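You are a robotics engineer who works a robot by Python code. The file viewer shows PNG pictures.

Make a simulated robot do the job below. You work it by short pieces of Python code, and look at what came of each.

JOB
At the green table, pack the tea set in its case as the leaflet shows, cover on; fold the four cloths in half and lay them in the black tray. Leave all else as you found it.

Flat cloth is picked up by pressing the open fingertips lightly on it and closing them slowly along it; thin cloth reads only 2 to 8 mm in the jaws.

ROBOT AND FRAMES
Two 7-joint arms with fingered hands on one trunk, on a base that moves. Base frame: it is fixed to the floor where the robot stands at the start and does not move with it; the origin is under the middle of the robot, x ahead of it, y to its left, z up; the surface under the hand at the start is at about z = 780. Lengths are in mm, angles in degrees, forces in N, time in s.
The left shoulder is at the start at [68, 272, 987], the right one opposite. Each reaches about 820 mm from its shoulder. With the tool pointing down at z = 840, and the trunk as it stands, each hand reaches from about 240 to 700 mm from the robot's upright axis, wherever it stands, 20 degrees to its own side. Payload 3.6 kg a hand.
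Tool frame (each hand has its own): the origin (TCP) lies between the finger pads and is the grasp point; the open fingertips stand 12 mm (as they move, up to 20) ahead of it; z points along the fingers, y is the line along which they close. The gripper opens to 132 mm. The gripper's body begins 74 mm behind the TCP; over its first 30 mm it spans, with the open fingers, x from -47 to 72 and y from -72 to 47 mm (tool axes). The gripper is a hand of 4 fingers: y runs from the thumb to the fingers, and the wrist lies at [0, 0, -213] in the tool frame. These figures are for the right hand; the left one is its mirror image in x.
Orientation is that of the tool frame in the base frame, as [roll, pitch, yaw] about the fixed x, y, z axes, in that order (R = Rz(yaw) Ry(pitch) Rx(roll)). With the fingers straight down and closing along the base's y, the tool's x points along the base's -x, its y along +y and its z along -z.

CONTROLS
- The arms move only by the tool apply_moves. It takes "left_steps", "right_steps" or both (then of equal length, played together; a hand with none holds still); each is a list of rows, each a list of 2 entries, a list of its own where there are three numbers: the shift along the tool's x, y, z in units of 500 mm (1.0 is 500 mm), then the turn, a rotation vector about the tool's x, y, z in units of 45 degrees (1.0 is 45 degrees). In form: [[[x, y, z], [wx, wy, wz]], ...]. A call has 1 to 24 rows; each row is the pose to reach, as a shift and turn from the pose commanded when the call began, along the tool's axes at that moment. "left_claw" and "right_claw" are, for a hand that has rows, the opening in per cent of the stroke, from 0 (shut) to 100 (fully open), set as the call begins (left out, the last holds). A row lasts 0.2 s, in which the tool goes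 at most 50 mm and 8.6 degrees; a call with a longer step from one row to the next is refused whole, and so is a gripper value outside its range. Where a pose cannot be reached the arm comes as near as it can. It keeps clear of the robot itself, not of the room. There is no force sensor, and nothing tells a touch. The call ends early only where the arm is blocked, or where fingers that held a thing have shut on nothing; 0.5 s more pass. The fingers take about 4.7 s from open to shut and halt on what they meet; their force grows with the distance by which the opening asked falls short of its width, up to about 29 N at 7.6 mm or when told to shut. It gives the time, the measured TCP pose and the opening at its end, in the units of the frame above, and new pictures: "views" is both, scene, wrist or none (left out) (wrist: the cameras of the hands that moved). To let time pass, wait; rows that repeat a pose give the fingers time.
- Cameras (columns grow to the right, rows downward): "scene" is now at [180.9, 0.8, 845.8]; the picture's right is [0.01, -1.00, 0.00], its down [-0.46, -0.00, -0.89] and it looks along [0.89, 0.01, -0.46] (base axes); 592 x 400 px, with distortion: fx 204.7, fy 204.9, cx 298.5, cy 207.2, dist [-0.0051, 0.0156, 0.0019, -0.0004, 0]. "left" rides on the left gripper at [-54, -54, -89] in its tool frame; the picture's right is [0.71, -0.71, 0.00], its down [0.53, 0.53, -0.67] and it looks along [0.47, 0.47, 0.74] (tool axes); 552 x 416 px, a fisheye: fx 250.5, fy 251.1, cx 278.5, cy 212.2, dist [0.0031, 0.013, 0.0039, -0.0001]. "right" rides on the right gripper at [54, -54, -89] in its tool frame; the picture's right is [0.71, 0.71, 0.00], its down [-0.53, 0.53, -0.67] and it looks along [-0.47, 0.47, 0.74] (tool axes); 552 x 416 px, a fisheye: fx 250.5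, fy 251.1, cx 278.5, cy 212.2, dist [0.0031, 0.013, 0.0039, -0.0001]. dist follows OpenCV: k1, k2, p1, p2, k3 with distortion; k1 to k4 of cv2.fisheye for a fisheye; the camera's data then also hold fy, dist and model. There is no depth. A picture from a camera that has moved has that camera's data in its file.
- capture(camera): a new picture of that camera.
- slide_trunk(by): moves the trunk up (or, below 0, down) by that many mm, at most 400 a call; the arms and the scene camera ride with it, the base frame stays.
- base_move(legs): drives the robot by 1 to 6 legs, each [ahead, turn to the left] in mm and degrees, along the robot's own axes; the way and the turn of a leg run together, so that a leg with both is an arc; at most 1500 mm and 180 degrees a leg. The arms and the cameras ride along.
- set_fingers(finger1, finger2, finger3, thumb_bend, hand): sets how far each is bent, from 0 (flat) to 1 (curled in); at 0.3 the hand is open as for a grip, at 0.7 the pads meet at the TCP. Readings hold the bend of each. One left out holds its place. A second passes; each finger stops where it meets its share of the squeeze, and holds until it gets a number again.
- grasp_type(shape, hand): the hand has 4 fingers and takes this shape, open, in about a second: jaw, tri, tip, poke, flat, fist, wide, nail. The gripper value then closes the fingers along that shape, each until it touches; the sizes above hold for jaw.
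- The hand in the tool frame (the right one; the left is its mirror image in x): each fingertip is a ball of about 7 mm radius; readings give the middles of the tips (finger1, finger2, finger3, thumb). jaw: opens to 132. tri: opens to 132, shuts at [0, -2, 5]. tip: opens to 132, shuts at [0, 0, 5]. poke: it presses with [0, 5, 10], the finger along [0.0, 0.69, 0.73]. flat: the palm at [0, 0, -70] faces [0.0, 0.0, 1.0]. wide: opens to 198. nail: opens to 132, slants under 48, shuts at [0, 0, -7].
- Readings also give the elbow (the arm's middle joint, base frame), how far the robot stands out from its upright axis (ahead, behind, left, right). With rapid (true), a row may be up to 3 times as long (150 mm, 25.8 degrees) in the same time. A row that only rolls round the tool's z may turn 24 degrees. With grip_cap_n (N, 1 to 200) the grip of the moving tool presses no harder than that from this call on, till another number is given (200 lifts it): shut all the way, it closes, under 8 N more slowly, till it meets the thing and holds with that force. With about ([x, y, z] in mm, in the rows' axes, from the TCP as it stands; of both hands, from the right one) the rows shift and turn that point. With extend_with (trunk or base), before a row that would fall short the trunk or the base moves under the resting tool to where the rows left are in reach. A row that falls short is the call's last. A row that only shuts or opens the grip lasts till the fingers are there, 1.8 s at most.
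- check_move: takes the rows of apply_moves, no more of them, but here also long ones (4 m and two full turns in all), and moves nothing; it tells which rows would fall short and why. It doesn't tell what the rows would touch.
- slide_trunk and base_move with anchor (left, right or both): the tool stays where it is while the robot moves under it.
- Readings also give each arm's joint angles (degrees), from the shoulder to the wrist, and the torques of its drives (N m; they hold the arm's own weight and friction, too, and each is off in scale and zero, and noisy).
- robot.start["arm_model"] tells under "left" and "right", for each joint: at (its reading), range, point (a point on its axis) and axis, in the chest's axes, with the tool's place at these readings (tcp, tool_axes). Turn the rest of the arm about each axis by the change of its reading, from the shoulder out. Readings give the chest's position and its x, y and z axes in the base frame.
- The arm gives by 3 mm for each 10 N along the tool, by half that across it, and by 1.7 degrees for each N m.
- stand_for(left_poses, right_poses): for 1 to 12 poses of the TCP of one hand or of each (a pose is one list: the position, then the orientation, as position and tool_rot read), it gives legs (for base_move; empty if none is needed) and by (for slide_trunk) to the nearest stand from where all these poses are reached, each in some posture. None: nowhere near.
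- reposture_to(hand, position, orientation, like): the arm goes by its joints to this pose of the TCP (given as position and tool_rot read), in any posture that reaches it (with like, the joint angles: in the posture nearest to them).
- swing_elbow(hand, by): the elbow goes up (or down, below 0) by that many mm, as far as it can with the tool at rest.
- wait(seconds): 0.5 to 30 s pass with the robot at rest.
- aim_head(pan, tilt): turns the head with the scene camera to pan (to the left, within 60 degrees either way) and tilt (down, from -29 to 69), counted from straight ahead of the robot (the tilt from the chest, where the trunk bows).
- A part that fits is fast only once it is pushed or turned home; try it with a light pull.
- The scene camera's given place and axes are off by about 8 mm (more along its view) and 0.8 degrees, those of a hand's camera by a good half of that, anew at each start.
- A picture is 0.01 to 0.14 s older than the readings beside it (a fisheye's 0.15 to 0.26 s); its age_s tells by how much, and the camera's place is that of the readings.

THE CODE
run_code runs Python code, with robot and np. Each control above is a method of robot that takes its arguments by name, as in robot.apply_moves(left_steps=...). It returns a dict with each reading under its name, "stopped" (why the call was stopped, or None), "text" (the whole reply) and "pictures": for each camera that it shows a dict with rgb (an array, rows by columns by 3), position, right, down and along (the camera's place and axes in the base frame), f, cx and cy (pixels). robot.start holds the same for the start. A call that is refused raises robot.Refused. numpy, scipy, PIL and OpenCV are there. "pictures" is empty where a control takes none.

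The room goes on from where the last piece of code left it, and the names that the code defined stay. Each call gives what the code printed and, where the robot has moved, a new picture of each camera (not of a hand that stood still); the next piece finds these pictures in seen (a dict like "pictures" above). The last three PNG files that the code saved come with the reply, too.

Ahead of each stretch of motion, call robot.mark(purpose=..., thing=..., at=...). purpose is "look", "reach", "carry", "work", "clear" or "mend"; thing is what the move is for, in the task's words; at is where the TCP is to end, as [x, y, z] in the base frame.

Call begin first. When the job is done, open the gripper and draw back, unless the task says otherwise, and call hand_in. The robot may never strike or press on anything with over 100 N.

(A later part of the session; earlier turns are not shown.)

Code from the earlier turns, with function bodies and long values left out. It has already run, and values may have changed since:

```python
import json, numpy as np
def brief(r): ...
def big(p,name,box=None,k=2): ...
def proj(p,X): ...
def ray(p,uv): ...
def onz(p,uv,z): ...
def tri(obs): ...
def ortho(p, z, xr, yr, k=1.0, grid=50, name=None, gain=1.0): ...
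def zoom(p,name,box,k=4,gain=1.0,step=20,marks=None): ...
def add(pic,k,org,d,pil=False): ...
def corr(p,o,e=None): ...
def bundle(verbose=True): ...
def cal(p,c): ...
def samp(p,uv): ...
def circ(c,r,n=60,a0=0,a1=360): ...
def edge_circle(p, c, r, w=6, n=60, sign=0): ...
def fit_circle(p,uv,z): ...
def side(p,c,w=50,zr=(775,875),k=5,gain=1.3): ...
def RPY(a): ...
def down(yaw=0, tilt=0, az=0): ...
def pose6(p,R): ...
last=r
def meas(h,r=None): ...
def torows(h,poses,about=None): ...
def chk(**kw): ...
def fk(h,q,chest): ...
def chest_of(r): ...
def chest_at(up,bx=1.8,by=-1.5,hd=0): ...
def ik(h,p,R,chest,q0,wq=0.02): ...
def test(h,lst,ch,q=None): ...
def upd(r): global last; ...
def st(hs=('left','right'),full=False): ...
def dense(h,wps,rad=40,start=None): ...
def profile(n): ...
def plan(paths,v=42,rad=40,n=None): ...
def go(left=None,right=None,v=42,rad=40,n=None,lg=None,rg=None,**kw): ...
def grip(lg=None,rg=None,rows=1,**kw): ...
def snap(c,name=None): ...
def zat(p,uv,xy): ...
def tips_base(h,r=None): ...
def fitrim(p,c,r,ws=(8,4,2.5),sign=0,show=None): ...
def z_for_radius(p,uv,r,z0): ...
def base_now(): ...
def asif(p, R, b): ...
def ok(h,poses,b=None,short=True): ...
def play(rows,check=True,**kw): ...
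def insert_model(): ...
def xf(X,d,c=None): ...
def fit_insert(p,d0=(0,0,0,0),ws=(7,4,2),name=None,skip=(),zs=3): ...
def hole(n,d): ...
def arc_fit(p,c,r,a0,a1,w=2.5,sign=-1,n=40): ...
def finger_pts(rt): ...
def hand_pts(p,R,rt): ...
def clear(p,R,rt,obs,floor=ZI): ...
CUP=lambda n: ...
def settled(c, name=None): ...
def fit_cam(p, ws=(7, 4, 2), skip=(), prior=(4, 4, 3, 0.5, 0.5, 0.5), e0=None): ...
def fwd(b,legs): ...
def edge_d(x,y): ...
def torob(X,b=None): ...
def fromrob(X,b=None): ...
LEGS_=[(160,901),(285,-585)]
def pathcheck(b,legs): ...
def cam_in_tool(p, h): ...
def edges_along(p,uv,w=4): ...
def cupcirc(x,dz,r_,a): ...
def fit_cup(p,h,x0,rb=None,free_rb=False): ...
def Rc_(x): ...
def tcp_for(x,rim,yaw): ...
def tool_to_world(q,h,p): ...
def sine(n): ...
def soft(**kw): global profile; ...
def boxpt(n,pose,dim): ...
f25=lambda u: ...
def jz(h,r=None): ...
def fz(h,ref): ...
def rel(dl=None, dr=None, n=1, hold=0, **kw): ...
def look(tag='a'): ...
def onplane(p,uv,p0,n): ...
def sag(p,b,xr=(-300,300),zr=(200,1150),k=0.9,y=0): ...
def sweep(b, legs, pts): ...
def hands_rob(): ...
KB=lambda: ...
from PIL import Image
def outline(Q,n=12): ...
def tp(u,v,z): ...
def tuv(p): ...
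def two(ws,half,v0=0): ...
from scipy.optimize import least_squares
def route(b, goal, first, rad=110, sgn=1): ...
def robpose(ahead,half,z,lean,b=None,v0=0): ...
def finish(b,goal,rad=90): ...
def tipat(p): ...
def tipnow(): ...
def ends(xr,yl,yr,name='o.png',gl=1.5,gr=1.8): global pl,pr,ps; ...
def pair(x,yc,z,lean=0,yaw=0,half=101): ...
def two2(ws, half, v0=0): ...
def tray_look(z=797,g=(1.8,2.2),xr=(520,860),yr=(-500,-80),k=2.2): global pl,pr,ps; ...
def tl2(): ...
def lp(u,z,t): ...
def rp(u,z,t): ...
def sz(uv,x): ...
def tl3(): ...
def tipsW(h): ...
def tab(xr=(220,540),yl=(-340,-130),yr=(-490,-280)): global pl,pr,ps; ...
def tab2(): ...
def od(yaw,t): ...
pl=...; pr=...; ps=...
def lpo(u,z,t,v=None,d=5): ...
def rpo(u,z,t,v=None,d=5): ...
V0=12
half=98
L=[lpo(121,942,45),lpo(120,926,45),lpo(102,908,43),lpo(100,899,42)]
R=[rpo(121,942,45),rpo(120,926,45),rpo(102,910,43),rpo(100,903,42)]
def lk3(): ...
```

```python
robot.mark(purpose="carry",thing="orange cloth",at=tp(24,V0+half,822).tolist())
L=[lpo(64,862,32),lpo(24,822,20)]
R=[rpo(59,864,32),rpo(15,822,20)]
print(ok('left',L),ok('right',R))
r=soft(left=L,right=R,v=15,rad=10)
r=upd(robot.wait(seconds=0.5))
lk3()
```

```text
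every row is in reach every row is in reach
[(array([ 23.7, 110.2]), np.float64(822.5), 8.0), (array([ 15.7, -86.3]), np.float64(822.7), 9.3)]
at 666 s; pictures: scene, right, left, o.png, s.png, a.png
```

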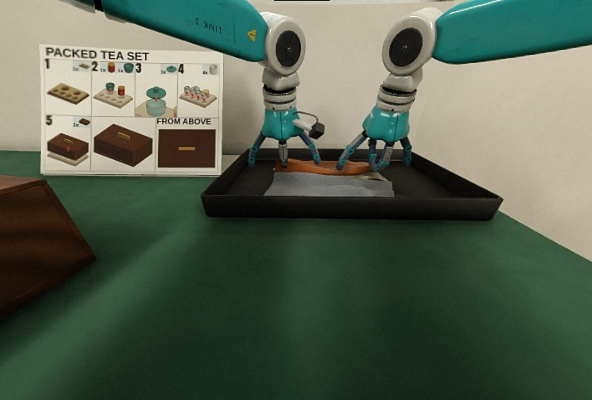

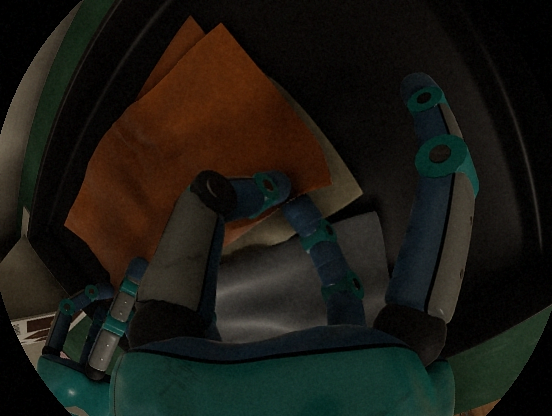

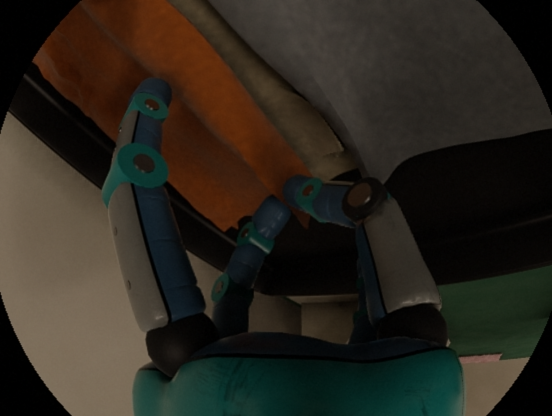

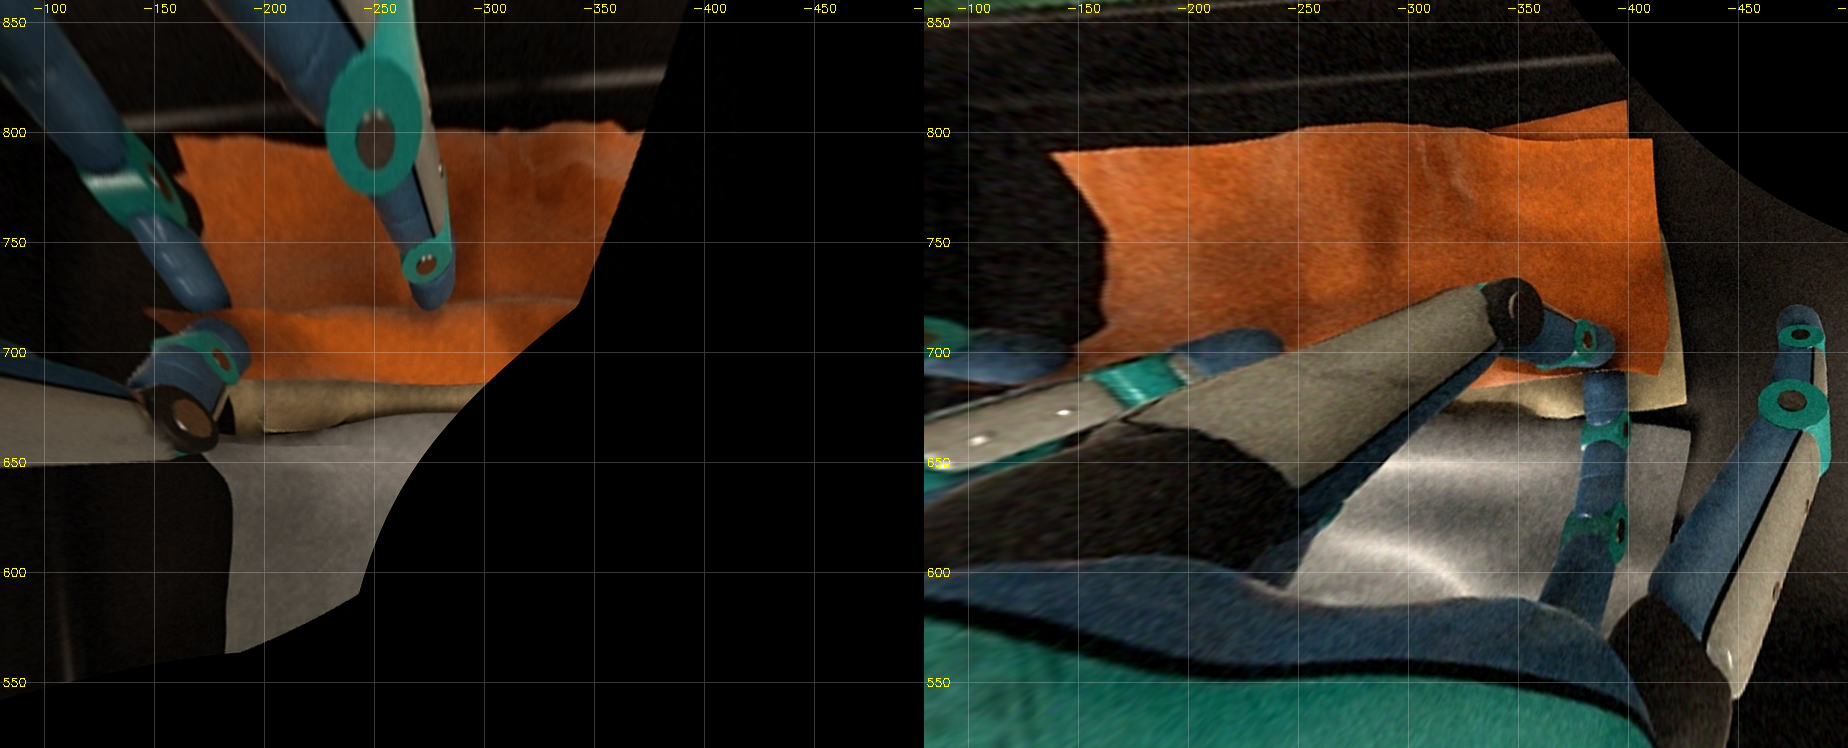

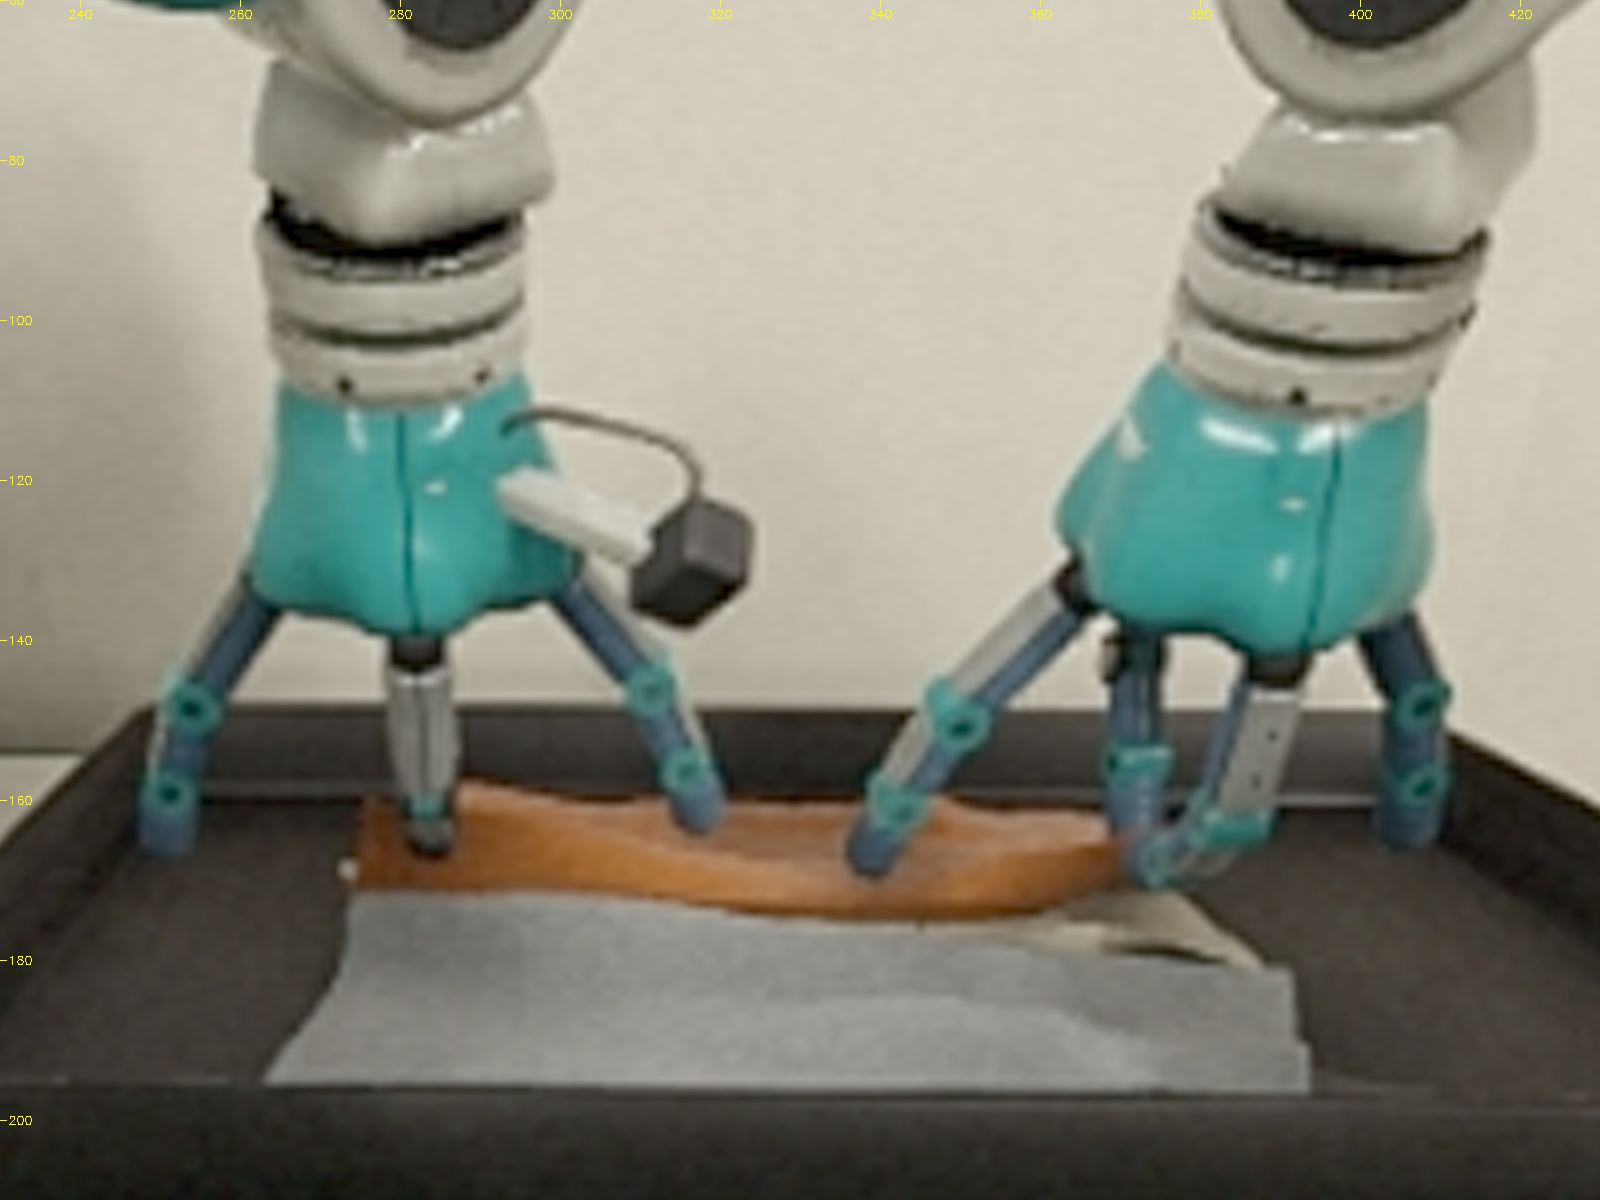

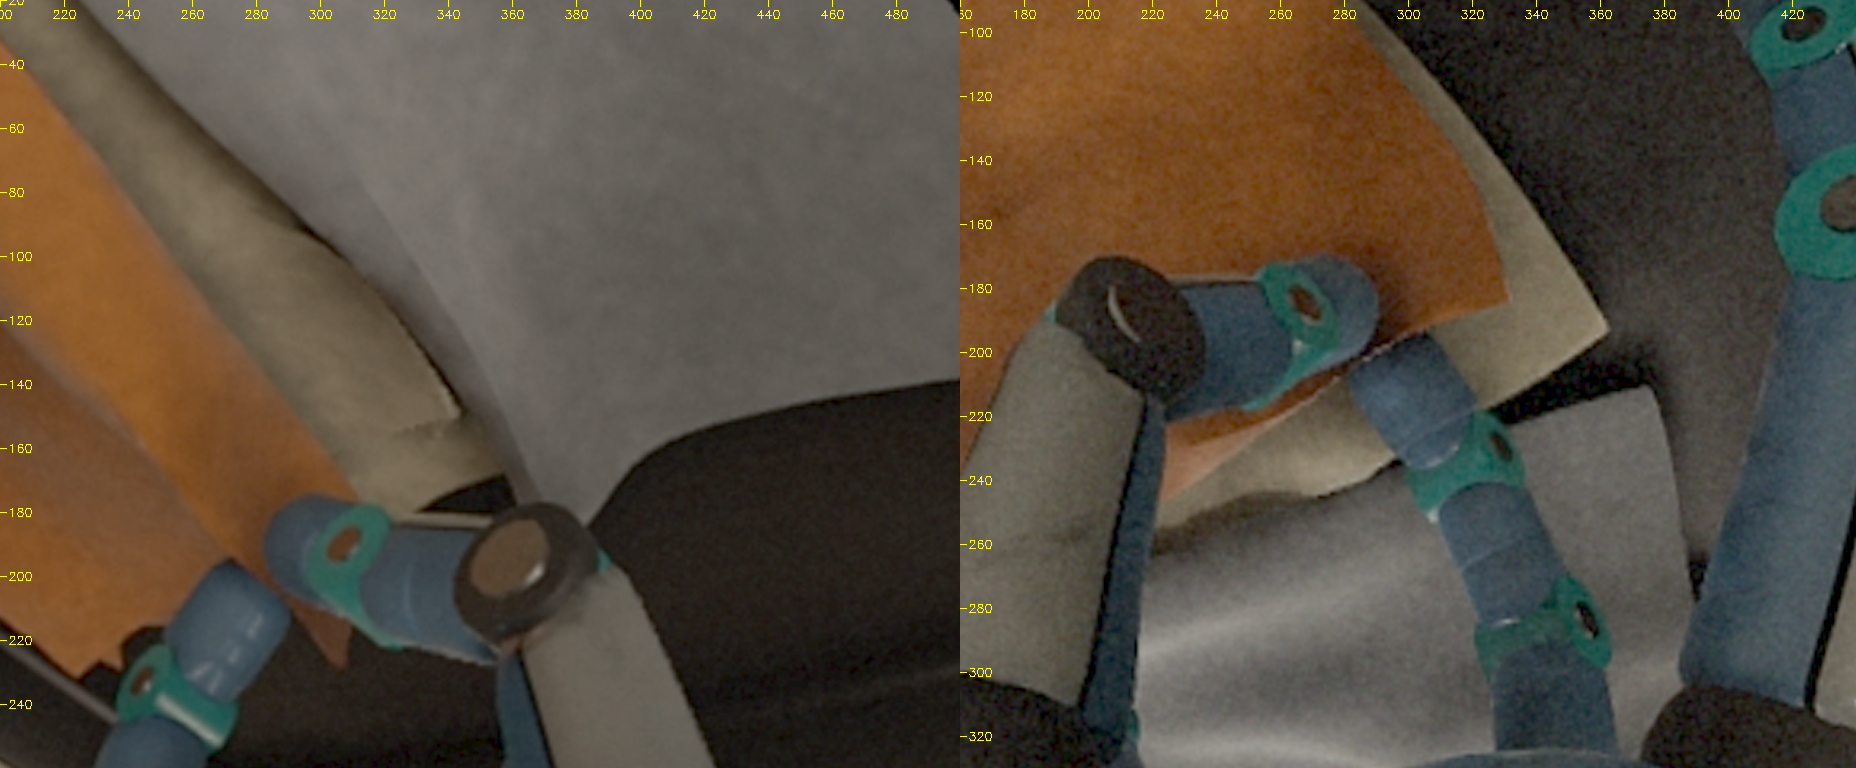

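```python
r=soft(left=[lpo(19,816,18)],right=[rpo(12,817,18)],v=8)
robot.mark(purpose="clear",thing="orange cloth",at=tp(-40,V0+half,900).tolist())
r=grip(24,24,grip_cap_n=30)
st(full=True)
L=[lpo(8,823,10),lpo(-8,832,6),lpo(-25,900,8,v=V0+108)]
R=[rpo(1,823,10),rpo(-12,832,6),rpo(-25,900,8,v=V0-108)]
print(ok('left',L),ok('right',R))
r=soft(left=L,right=R,v=16,rad=8)
r=upd(robot.wait(seconds=0.5))
lk3()
```

```text
left [685.6, -199.6, 816.1] [162.1, 1.6, 99.7] gap 23.3 q [92.0, 16.0, -83.0, 48.0, -99.0, 70.0, -122.0] elbow [395.0, -26.0, 1062.0]
   tips [[-96.8, 0.0, -9.1], [-0.3, 17.3, 6.0], [96.6, -0.2, -9.7], [-0.3, -19.2, 4.9]] bend [0.05, 0.63, 0.05, 0.63] tau [17.27, 4.71, 4.17, -0.34, -0.12, -0.11, 0.05]
right [695.1, -395.5, 817.2] [-162.1, -1.5, -80.1] gap 23.4 q [80.0, 36.0, -68.0, 71.0, 68.0, -77.0, -132.0] elbow [444.0, -624.0, 1034.0]
   tips [[94.7, 0.9, -7.8], [0.8, 19.7, 5.2], [-92.3, -0.3, -6.1], [0.3, -18.4, 5.4]] bend [0.06, 0.63, 0.08, 0.63] tau [15.35, 5.04, 5.88, 0.63, -0.12, 0.17, 0.04]
t 668.3 base [56.7, -294.7, 5.7] chest [70.6, -297.4, 1059.6] out [680.0, 260.0, 340.0, 430.0]
every row is in reach every row is in reach
[(array([-24.8, 119.3]), np.float64(899.3), 23.4), (array([-25.5, -95.8]), np.float64(900.2), 23.4)]
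at 672 s; pictures: scene, right, left, o.png, s.png, a.png
```

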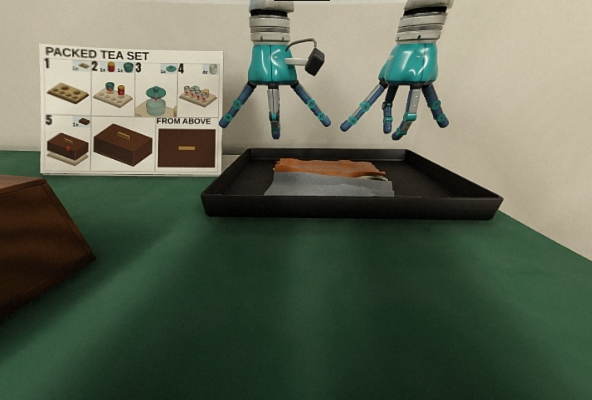

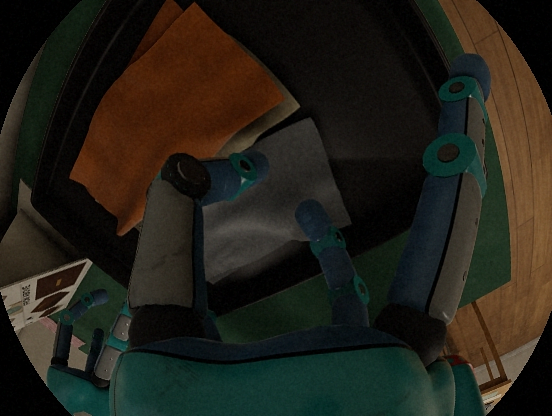

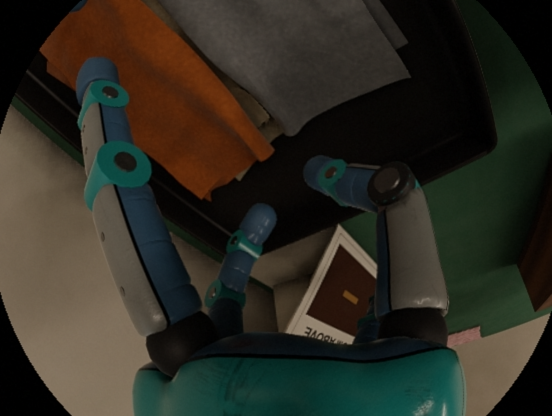

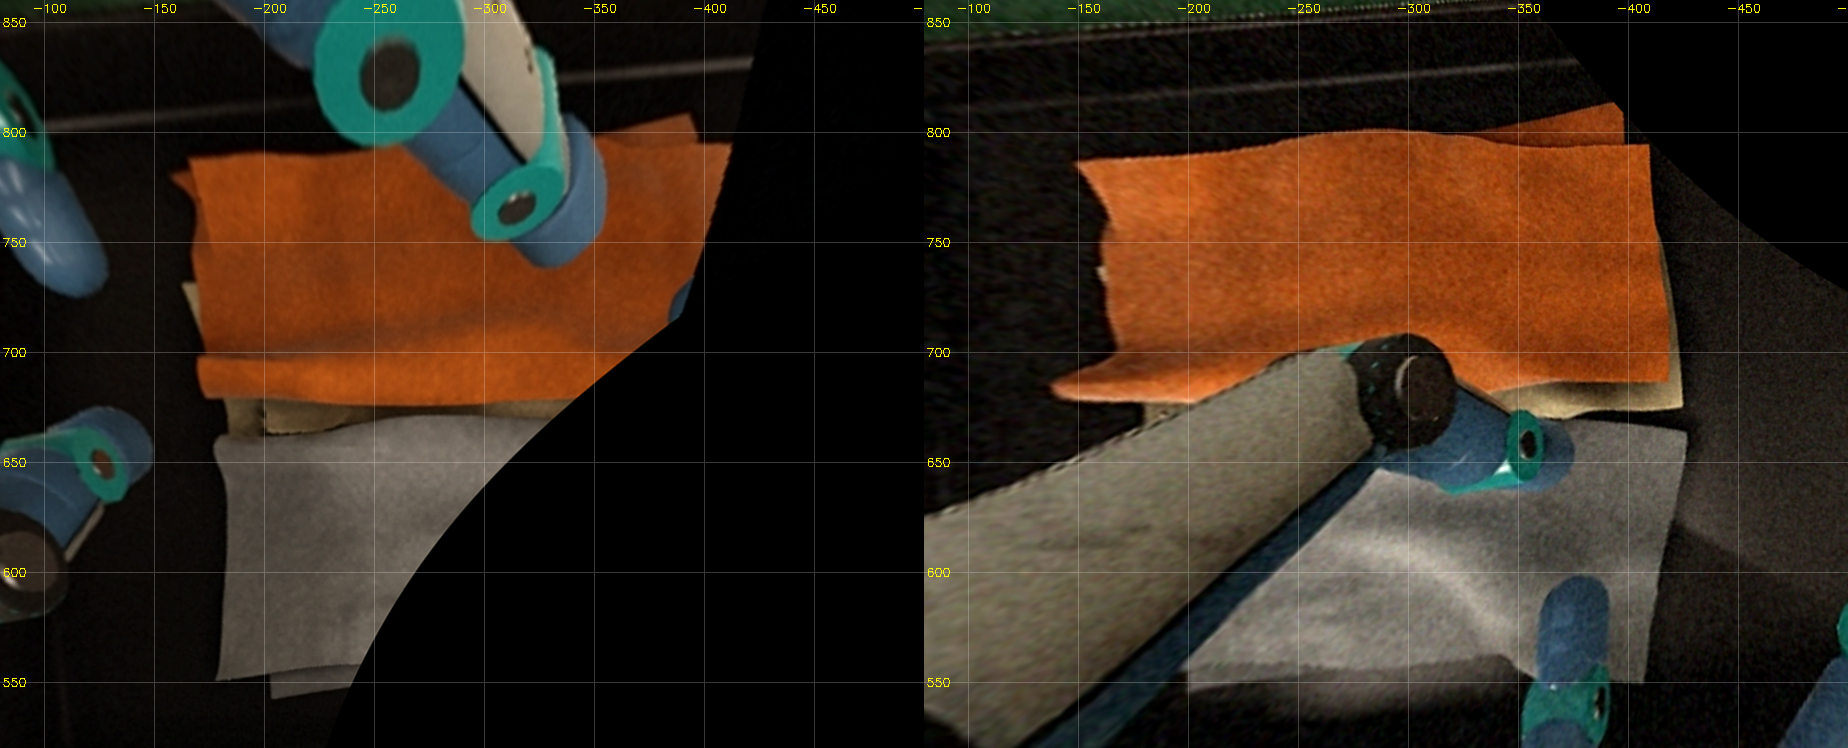

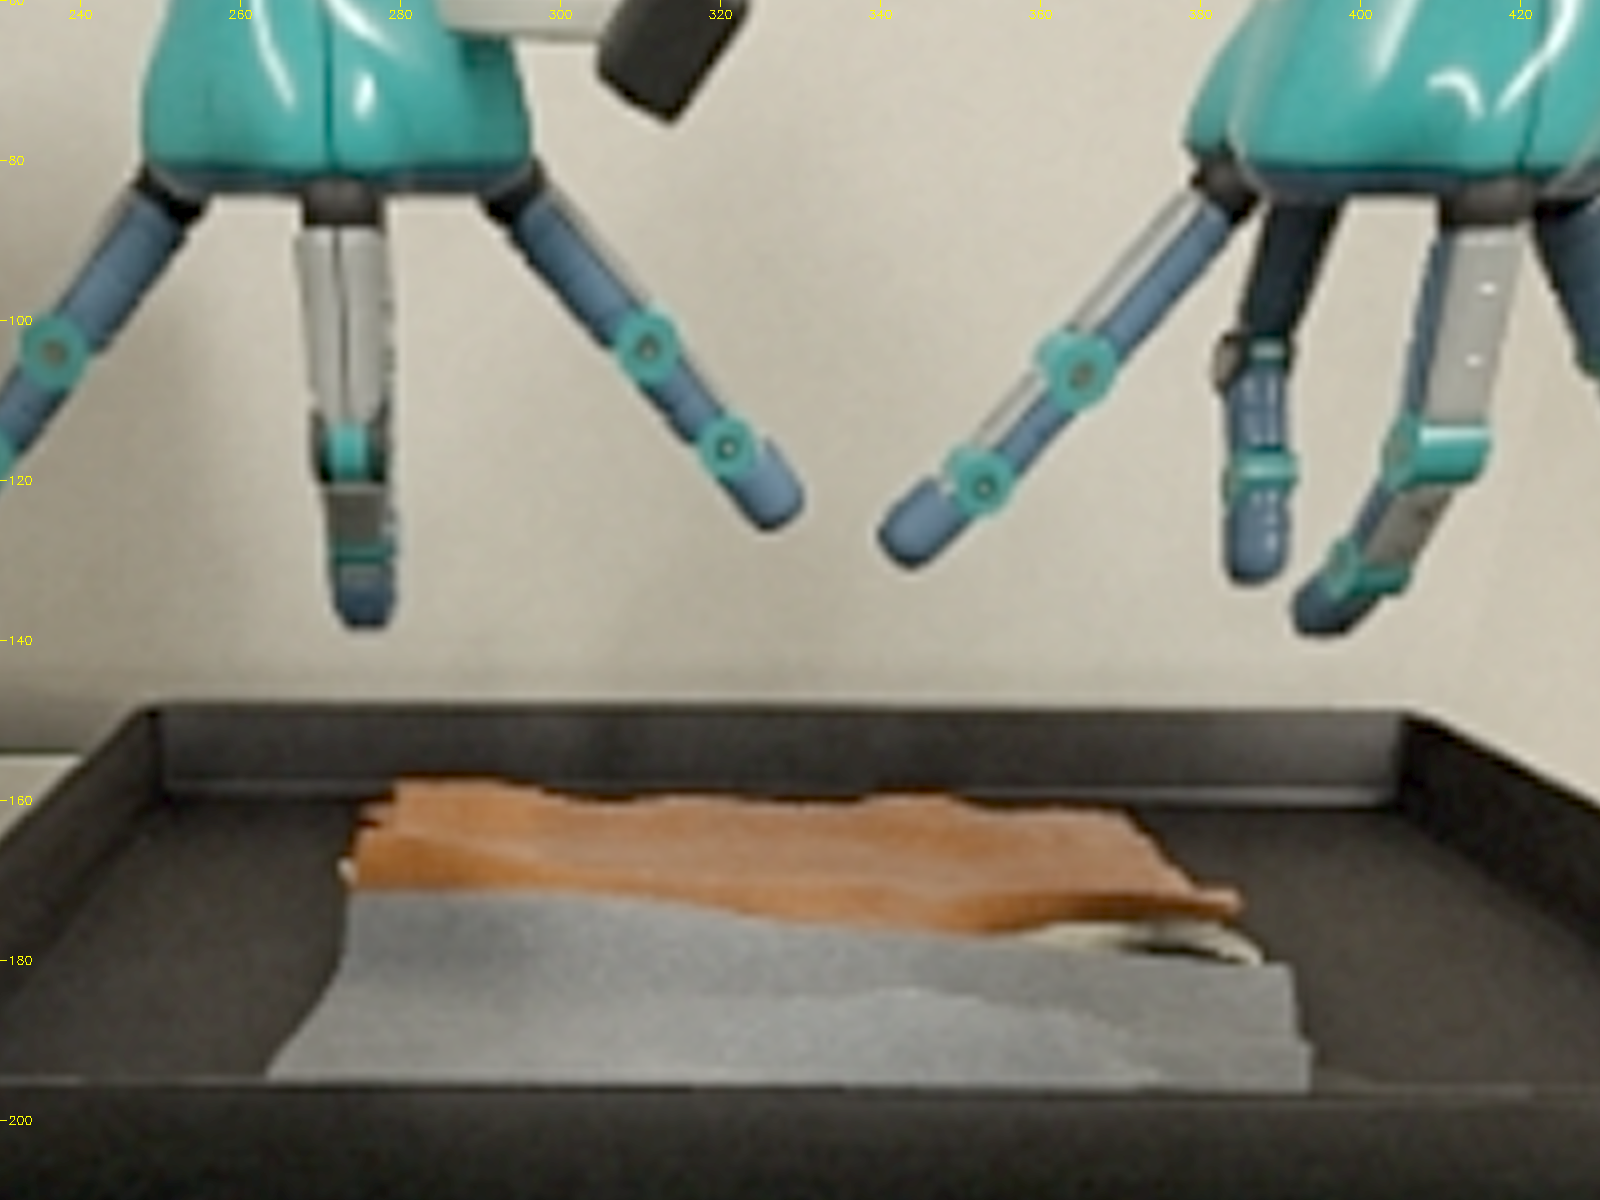

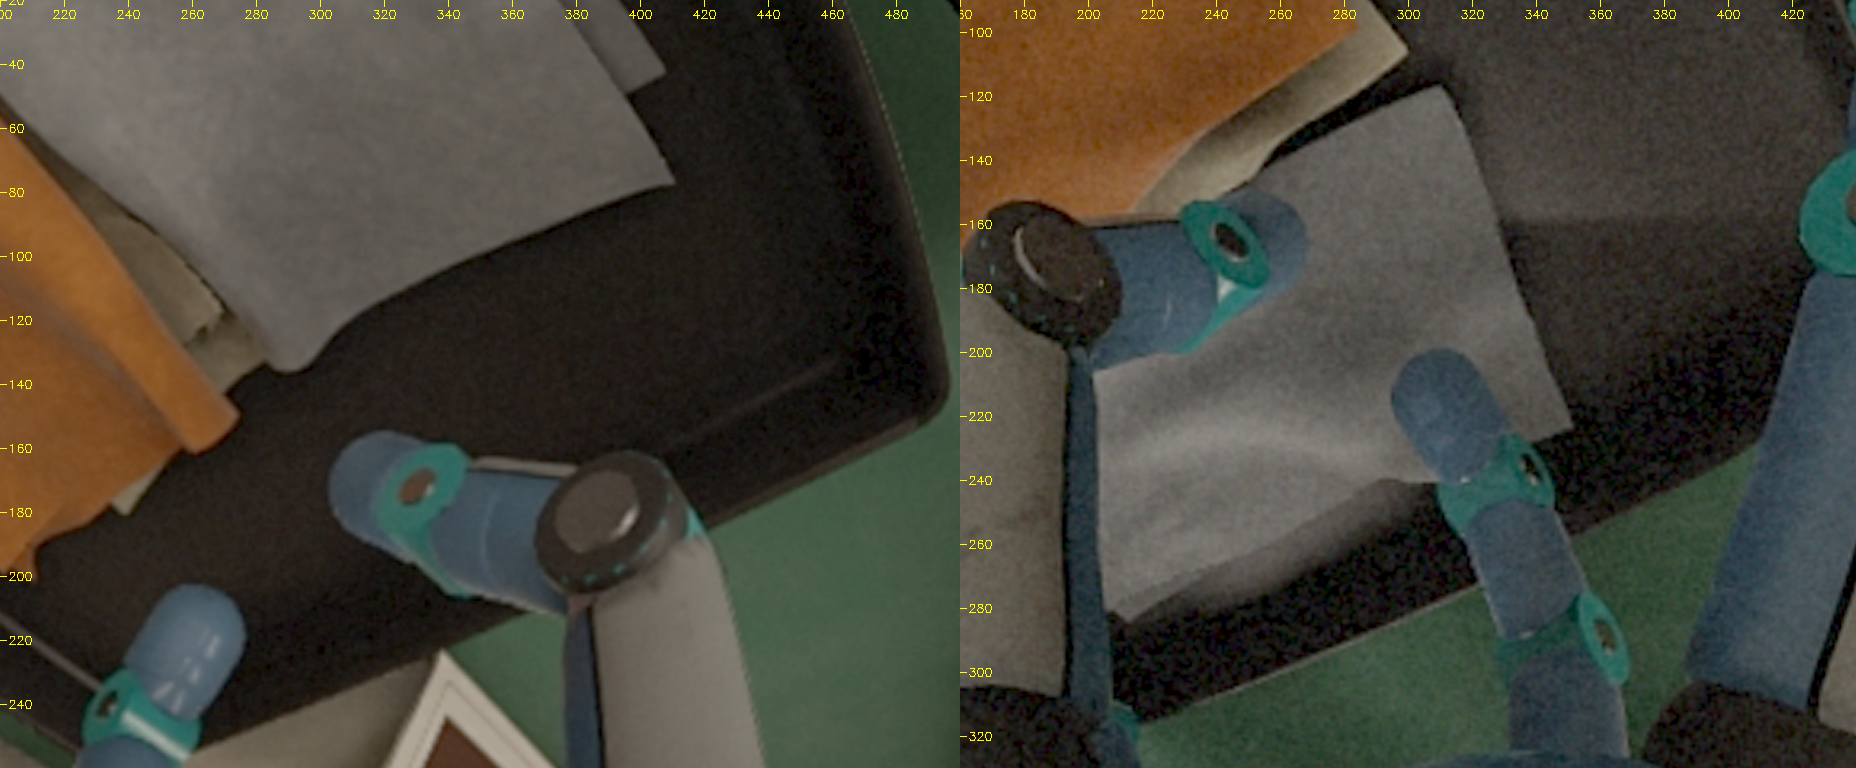

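```python
print(LEGS_)
def legclear(bb):
    m=1e9
    for c in LEGS_:
        for o in ((-27,-27),(-27,27),(27,-27),(27,27)):
            q=torob([c[0]+o[0],c[1]+o[1],0],bb); m=min(m,np.hypot(max(abs(q[0])-255,0),max(abs(q[1])-225,0)))
    return m
PL=np.array([565,915,795.]); PR=np.array([586,711,795.])
def sh(b,s): return fromrob((68,s*272,0),b)[:2]
res=[]
for h in range(-20,46,5):
    for y in range(450,900,10):
        for x in range(-200,60,5):
            b=(x,y,h)
            if edge_d(x,y)<150: continue
            dl=np.linalg.norm(sh(b,1)-PL[:2]); dr=np.linalg.norm(sh(b,-1)-PR[:2])
            if max(dl,dr)>680: continue
            c=legclear(b)
            if c>20: res.append((round(max(dl,dr)),round(dl),round(dr),b,round(c)))
res.sort(); print(res[:12])
b0=base_now()
print('tray stand refs', [round(np.linalg.norm(sh(b0,1)-tp(u,110,0)[:2])) for u in (0,23,45,110)], [round(np.linalg.norm(sh(b0,-1)-tp(u,-87,0)[:2])) for u in (46,)])
print(robot.stand_for(left_poses=[[*PL.tolist(),*down(7-90).as_euler('xyz',degrees=True).tolist()]],right_poses=[[*PR.tolist(),*down(7+90).as_euler('xyz',degrees=True).tolist()]])['text'])
```

```text
[(160, 901), (285, -585)]
[(604, 588, 604, (-15, 570, 15), 25), (608, 593, 608, (-20, 570, 15), 28), (610, 610, 589, (-10, 550, 20), 31), (611, 589, 611, (-15, 560, 15), 34), (612, 598, 612, (-25, 570, 15), 28), (612, 612, 596, (-10, 540, 20), 40), (613, 613, 603, (-10, 530, 20), 49), (614, 586, 614, (-10, 550, 15), 42), (615, 594, 615, (-20, 560, 15), 36), (615, 615, 593, (-15, 550, 20), 29), (615, 615, 610, (-10, 520, 20), 59), (616, 603, 616, (-30, 570, 15), 26)]
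tray stand refs [598, 619, 640, 701] [601]
legs: None
by: None
at 672 s; pictures: scene
```

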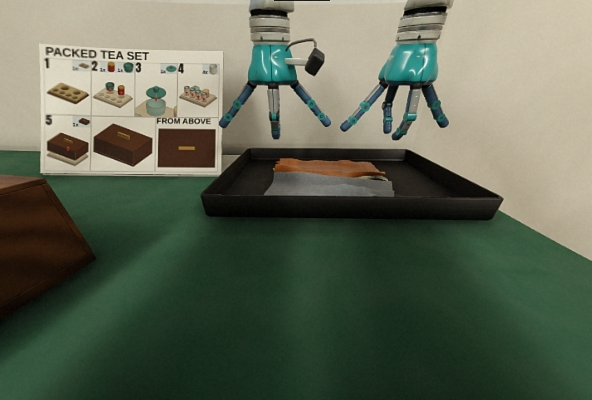

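```python
def robpose2(ahead,half,z,lean,d=4,b=None,v0=0):
    b=base_now() if b is None else b
    f=lambda s:np.array([*fromrob((ahead,v0+s*half,0),b)[:2],z])
    return (f(1),down(b[2]-90+d,lean,b[2])),(f(-1),down(b[2]+90+d,lean,b[2]))
GB=np.array([-35,530,20.])
b=base_now()
legs=[[-210,0],[0,80]]
print(pathcheck(b,legs))
robot.mark(purpose="reach",thing="pink cloth",at=[500,900,860])
a,c=robpose2(460,110,975,8)
r=soft(left=[a],right=[c],v=45,lg=70,rg=70)
r=upd(robot.base_move(legs=legs)); st()
```

```text
([[-152.0, -316.0, 6.0], [-152.0, -316.0, 86.0]], 'leg clearance', 57, 'min edge d', 168)
left [-152.3, 152.4, 974.2] [172.1, 0.6, 178.0] gap 69.6 q [101.0, 48.0, -71.0, 102.0, -82.0, 92.0, -100.0] elbow [-437.0, 57.0, 1161.0]
right [66.2, 129.0, 974.0] [-172.0, -0.8, -2.2] gap 70.3 q [93.0, 43.0, -60.0, 101.0, 91.0, -101.0, -106.0] elbow [322.0, -10.0, 1119.0]
t 680.0 base [-91.3, -318.2, 84.0] chest [-85.6, -303.4, 1059.1] out [530.0, 260.0, 450.0, 440.0]
at 680 s; pictures: scene, right, left
```

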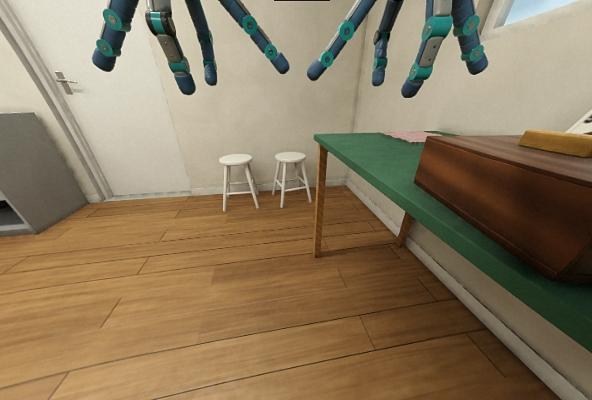

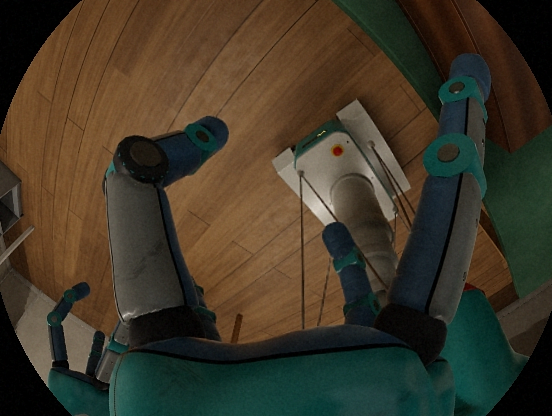

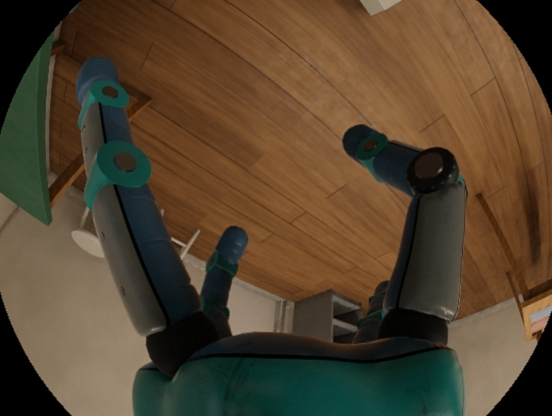

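```python
b=base_now()
def lg_(q): return [[200,q[0]],[q[1],0],[abs(np.radians(q[2]))*90,q[2]]]
pre=np.array([GB[0]-70*np.cos(np.radians(20)),GB[1]-70*np.sin(np.radians(20))-40,20])
q=least_squares(lambda q:(fwd(b,lg_(q))[-1]-pre)*[1,1,5],[12,500,-75]).x
legs=[[round(float(a),1),round(float(c),1)] for a,c in lg_(q)]
print(legs,pathcheck(b,legs))
r=upd(robot.base_move(legs=legs)); st()
print(edge_d(*base_now()[:2]),legclear(base_now()))
```

```text
[[200.0, 13.6], [492.6, 0.0], [121.9, -77.6]] ([[-94.0, -119.0, 98.0], [-159.0, 370.0, 98.0], [-101.0, 466.0, 20.0]], 'leg clearance', 130, 'min edge d', 248)
left [278.2, 792.5, 974.7] [172.1, 0.5, 115.2] gap 69.7 q [101.0, 48.0, -71.0, 102.0, -82.0, 92.0, -100.0] elbow [64.0, 1001.0, 1161.0]
right [356.7, 586.9, 974.2] [-172.0, -0.7, -64.9] gap 70.3 q [93.0, 43.0, -60.0, 101.0, 91.0, -101.0, -106.0] elbow [350.0, 295.0, 1118.0]
t 688.1 base [-113.4, 515.0, 20.9] chest [-97.8, 526.0, 1059.0] out [530.0, 260.0, 440.0, 440.0]
256.41094018649653 105.67547104929169
at 688 s; pictures: scene, right, left
```

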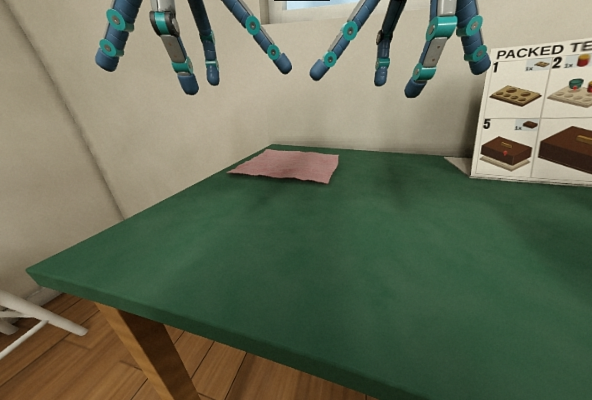

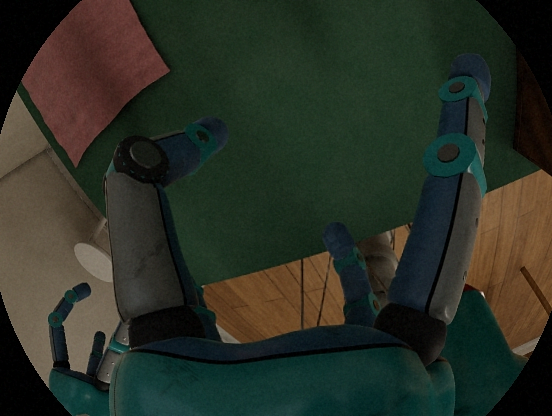

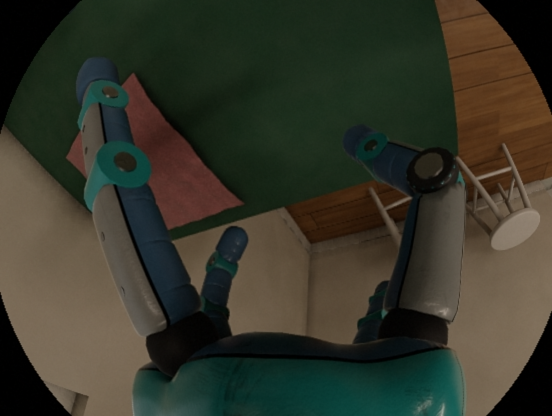

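```python
r=upd(robot.wait(seconds=0.5))
pl,pr,ps=snap('left'),snap('right'),snap('scene')
xr=(60,760); yr=(600,1060)
Image.fromarray(np.hstack([ortho(g,787,xr,yr,k=1.3,gain=gn) for g,gn in ((ps,1.2),(pl,1.6),(pr,2))])).save('o.png')
b=base_now()
for d in (50,60,70,80): 
    bb=fwd(b,[[d,0]])[-1]; print(d,np.round(bb),round(legclear(bb)),round(edge_d(*bb[:2])))
pts=np.array([[160+a,901+c,z] for a in(-27,27) for c in (-27,27) for z in (600,650,700,750)],float)
zoom(ps,'z.png',(0,220,300,400),5,1.5,marks=proj(ps,pts))
```

```text
50 [-67. 539.  21.] 55 208
60 [-58. 542.  21.] 46 199
70 [-49. 546.  21.] 36 189
80 [-39. 550.  21.] 28 180
at 689 s; pictures: scene, right, left, o.png, z.png
```

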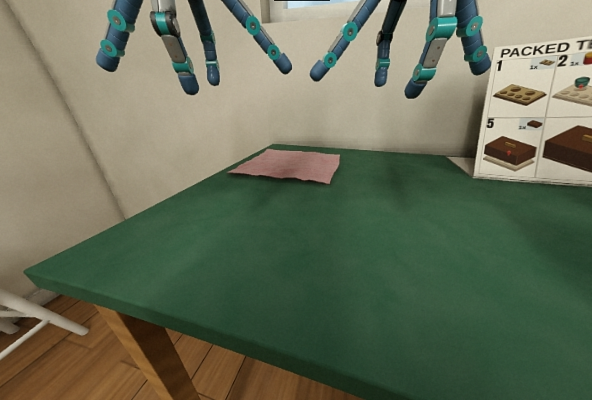

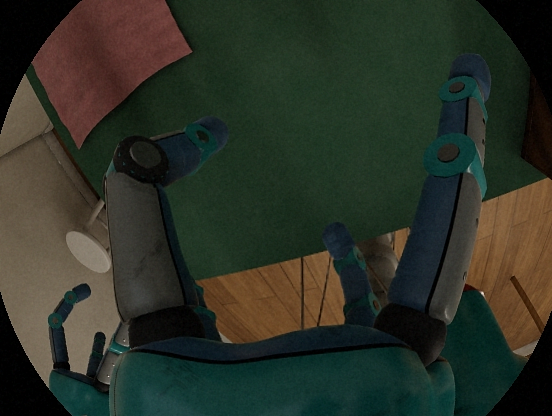

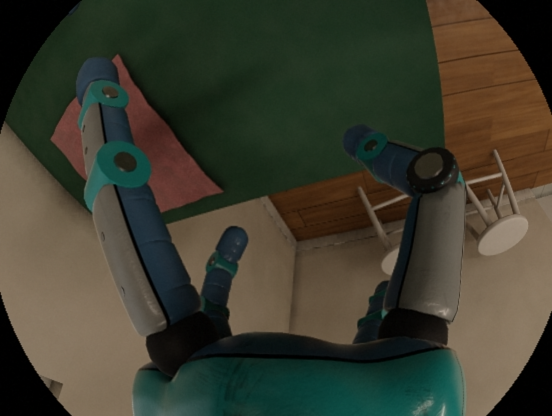

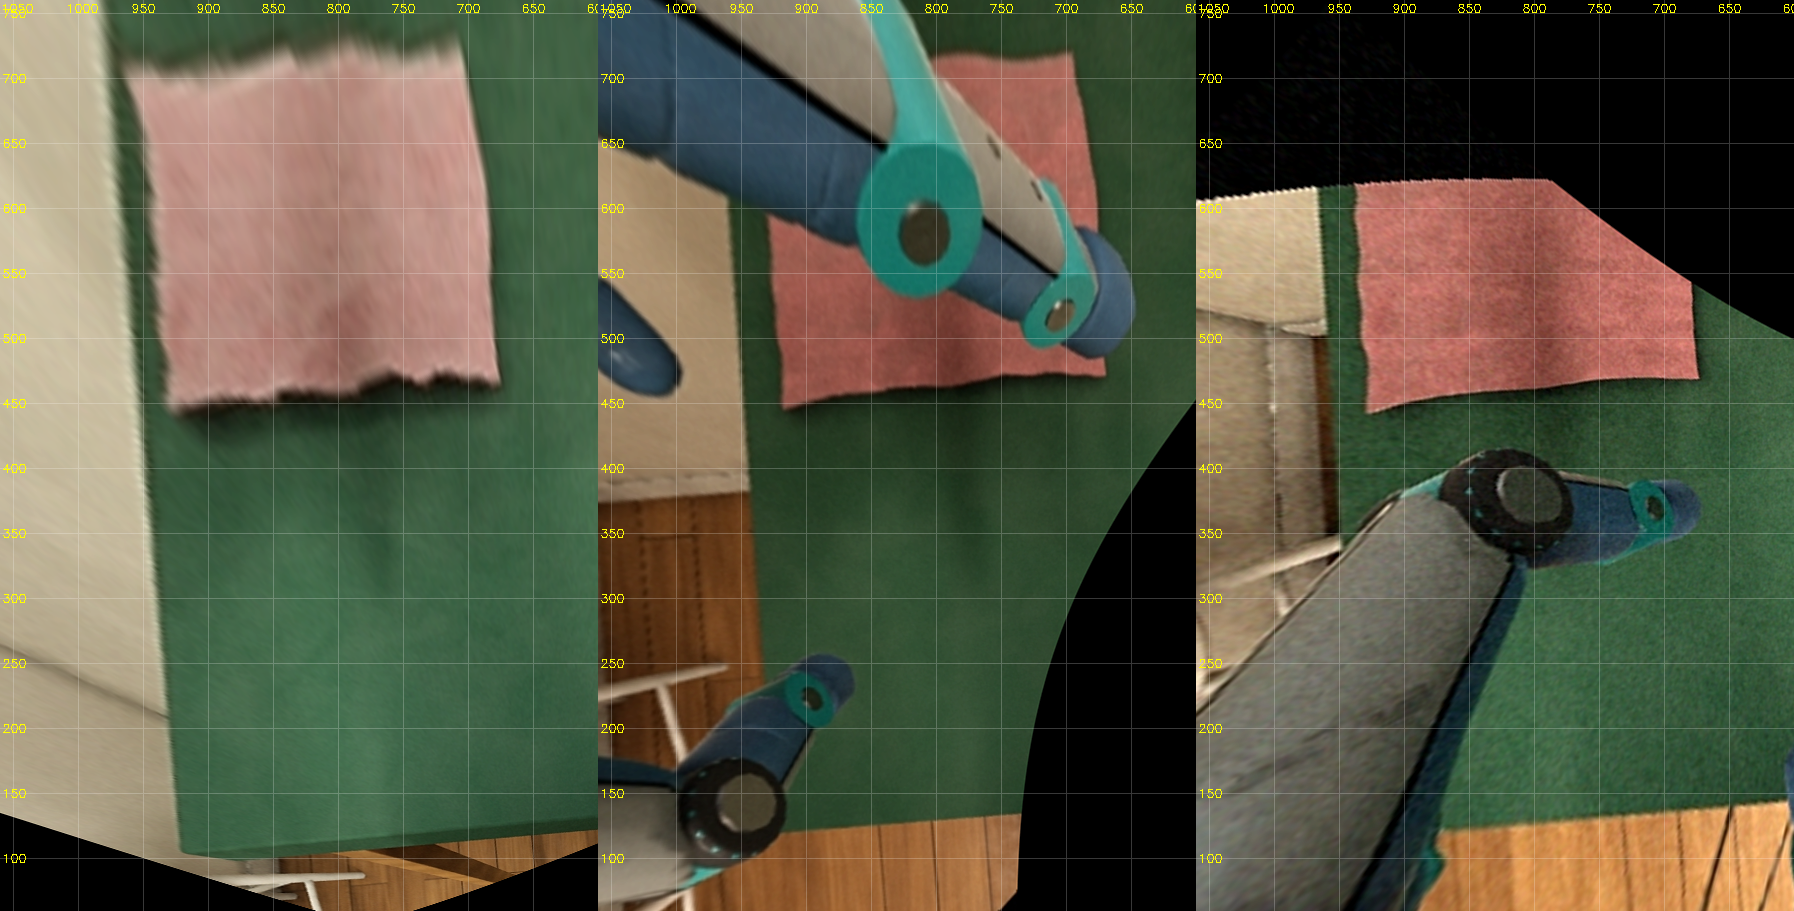

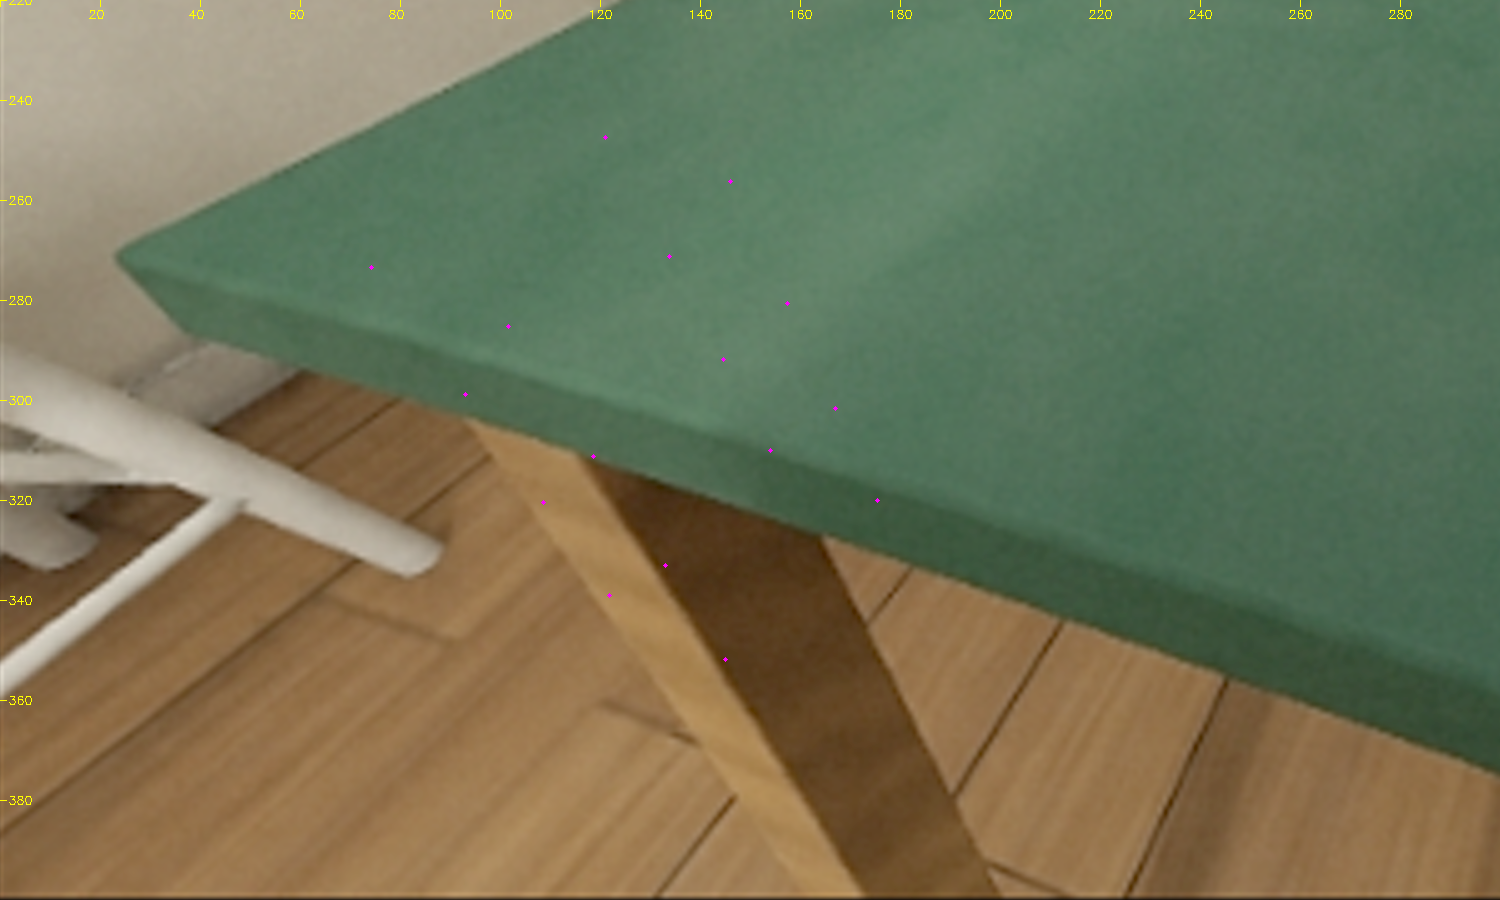

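```python
r=upd(robot.base_move(legs=[[60,0]])); st()
print(edge_d(*base_now()[:2]),legclear(base_now()))
CY=6.0
ce=np.array([np.cos(np.radians(CY)),np.sin(np.radians(CY)),0]); cv=np.array([-ce[1],ce[0],0])
N0=np.array([459,796.5,0])   # middle of the near hem
def cp(u,v,z): return N0+u*ce+v*cv+[0,0,z]
def cl(u,z,t,v=101,d=4): return (cp(u,v,z),down(CY-90+d,t,CY))
def cr(u,z,t,v=-101,d=4): return (cp(u,v,z),down(CY+90+d,t,CY))
L=[cl(30,900,10),cl(60,845,10)]; R=[cr(30,900,10),cr(60,845,10)]
print(ok('left',L+[cl(60,803,10),cl(-25,803,10,v=88),cl(30,795,0,v=88)]),ok('right',R+[cr(60,803,10),cr(-25,803,10,v=-114),cr(30,795,0,v=-114)]))
```

```text
left [333.6, 812.5, 974.6] [172.1, 0.5, 115.2] gap 69.7 q [101.0, 48.0, -71.0, 102.0, -82.0, 92.0, -100.0] elbow [119.0, 1022.0, 1161.0]
right [412.0, 607.6, 973.4] [-172.0, -0.7, -64.9] gap 70.3 q [93.0, 43.0, -60.0, 101.0, 91.0, -101.0, -106.0] elbow [404.0, 317.0, 1118.0]
t 690.2 base [-54.3, 541.6, 20.9] chest [-42.9, 545.9, 1059.0] out [530.0, 260.0, 440.0, 440.0]
195.2174907721866 42.85720950420324
every row is in reach every row is in reach
at 690 s; pictures: scene, right, left
```

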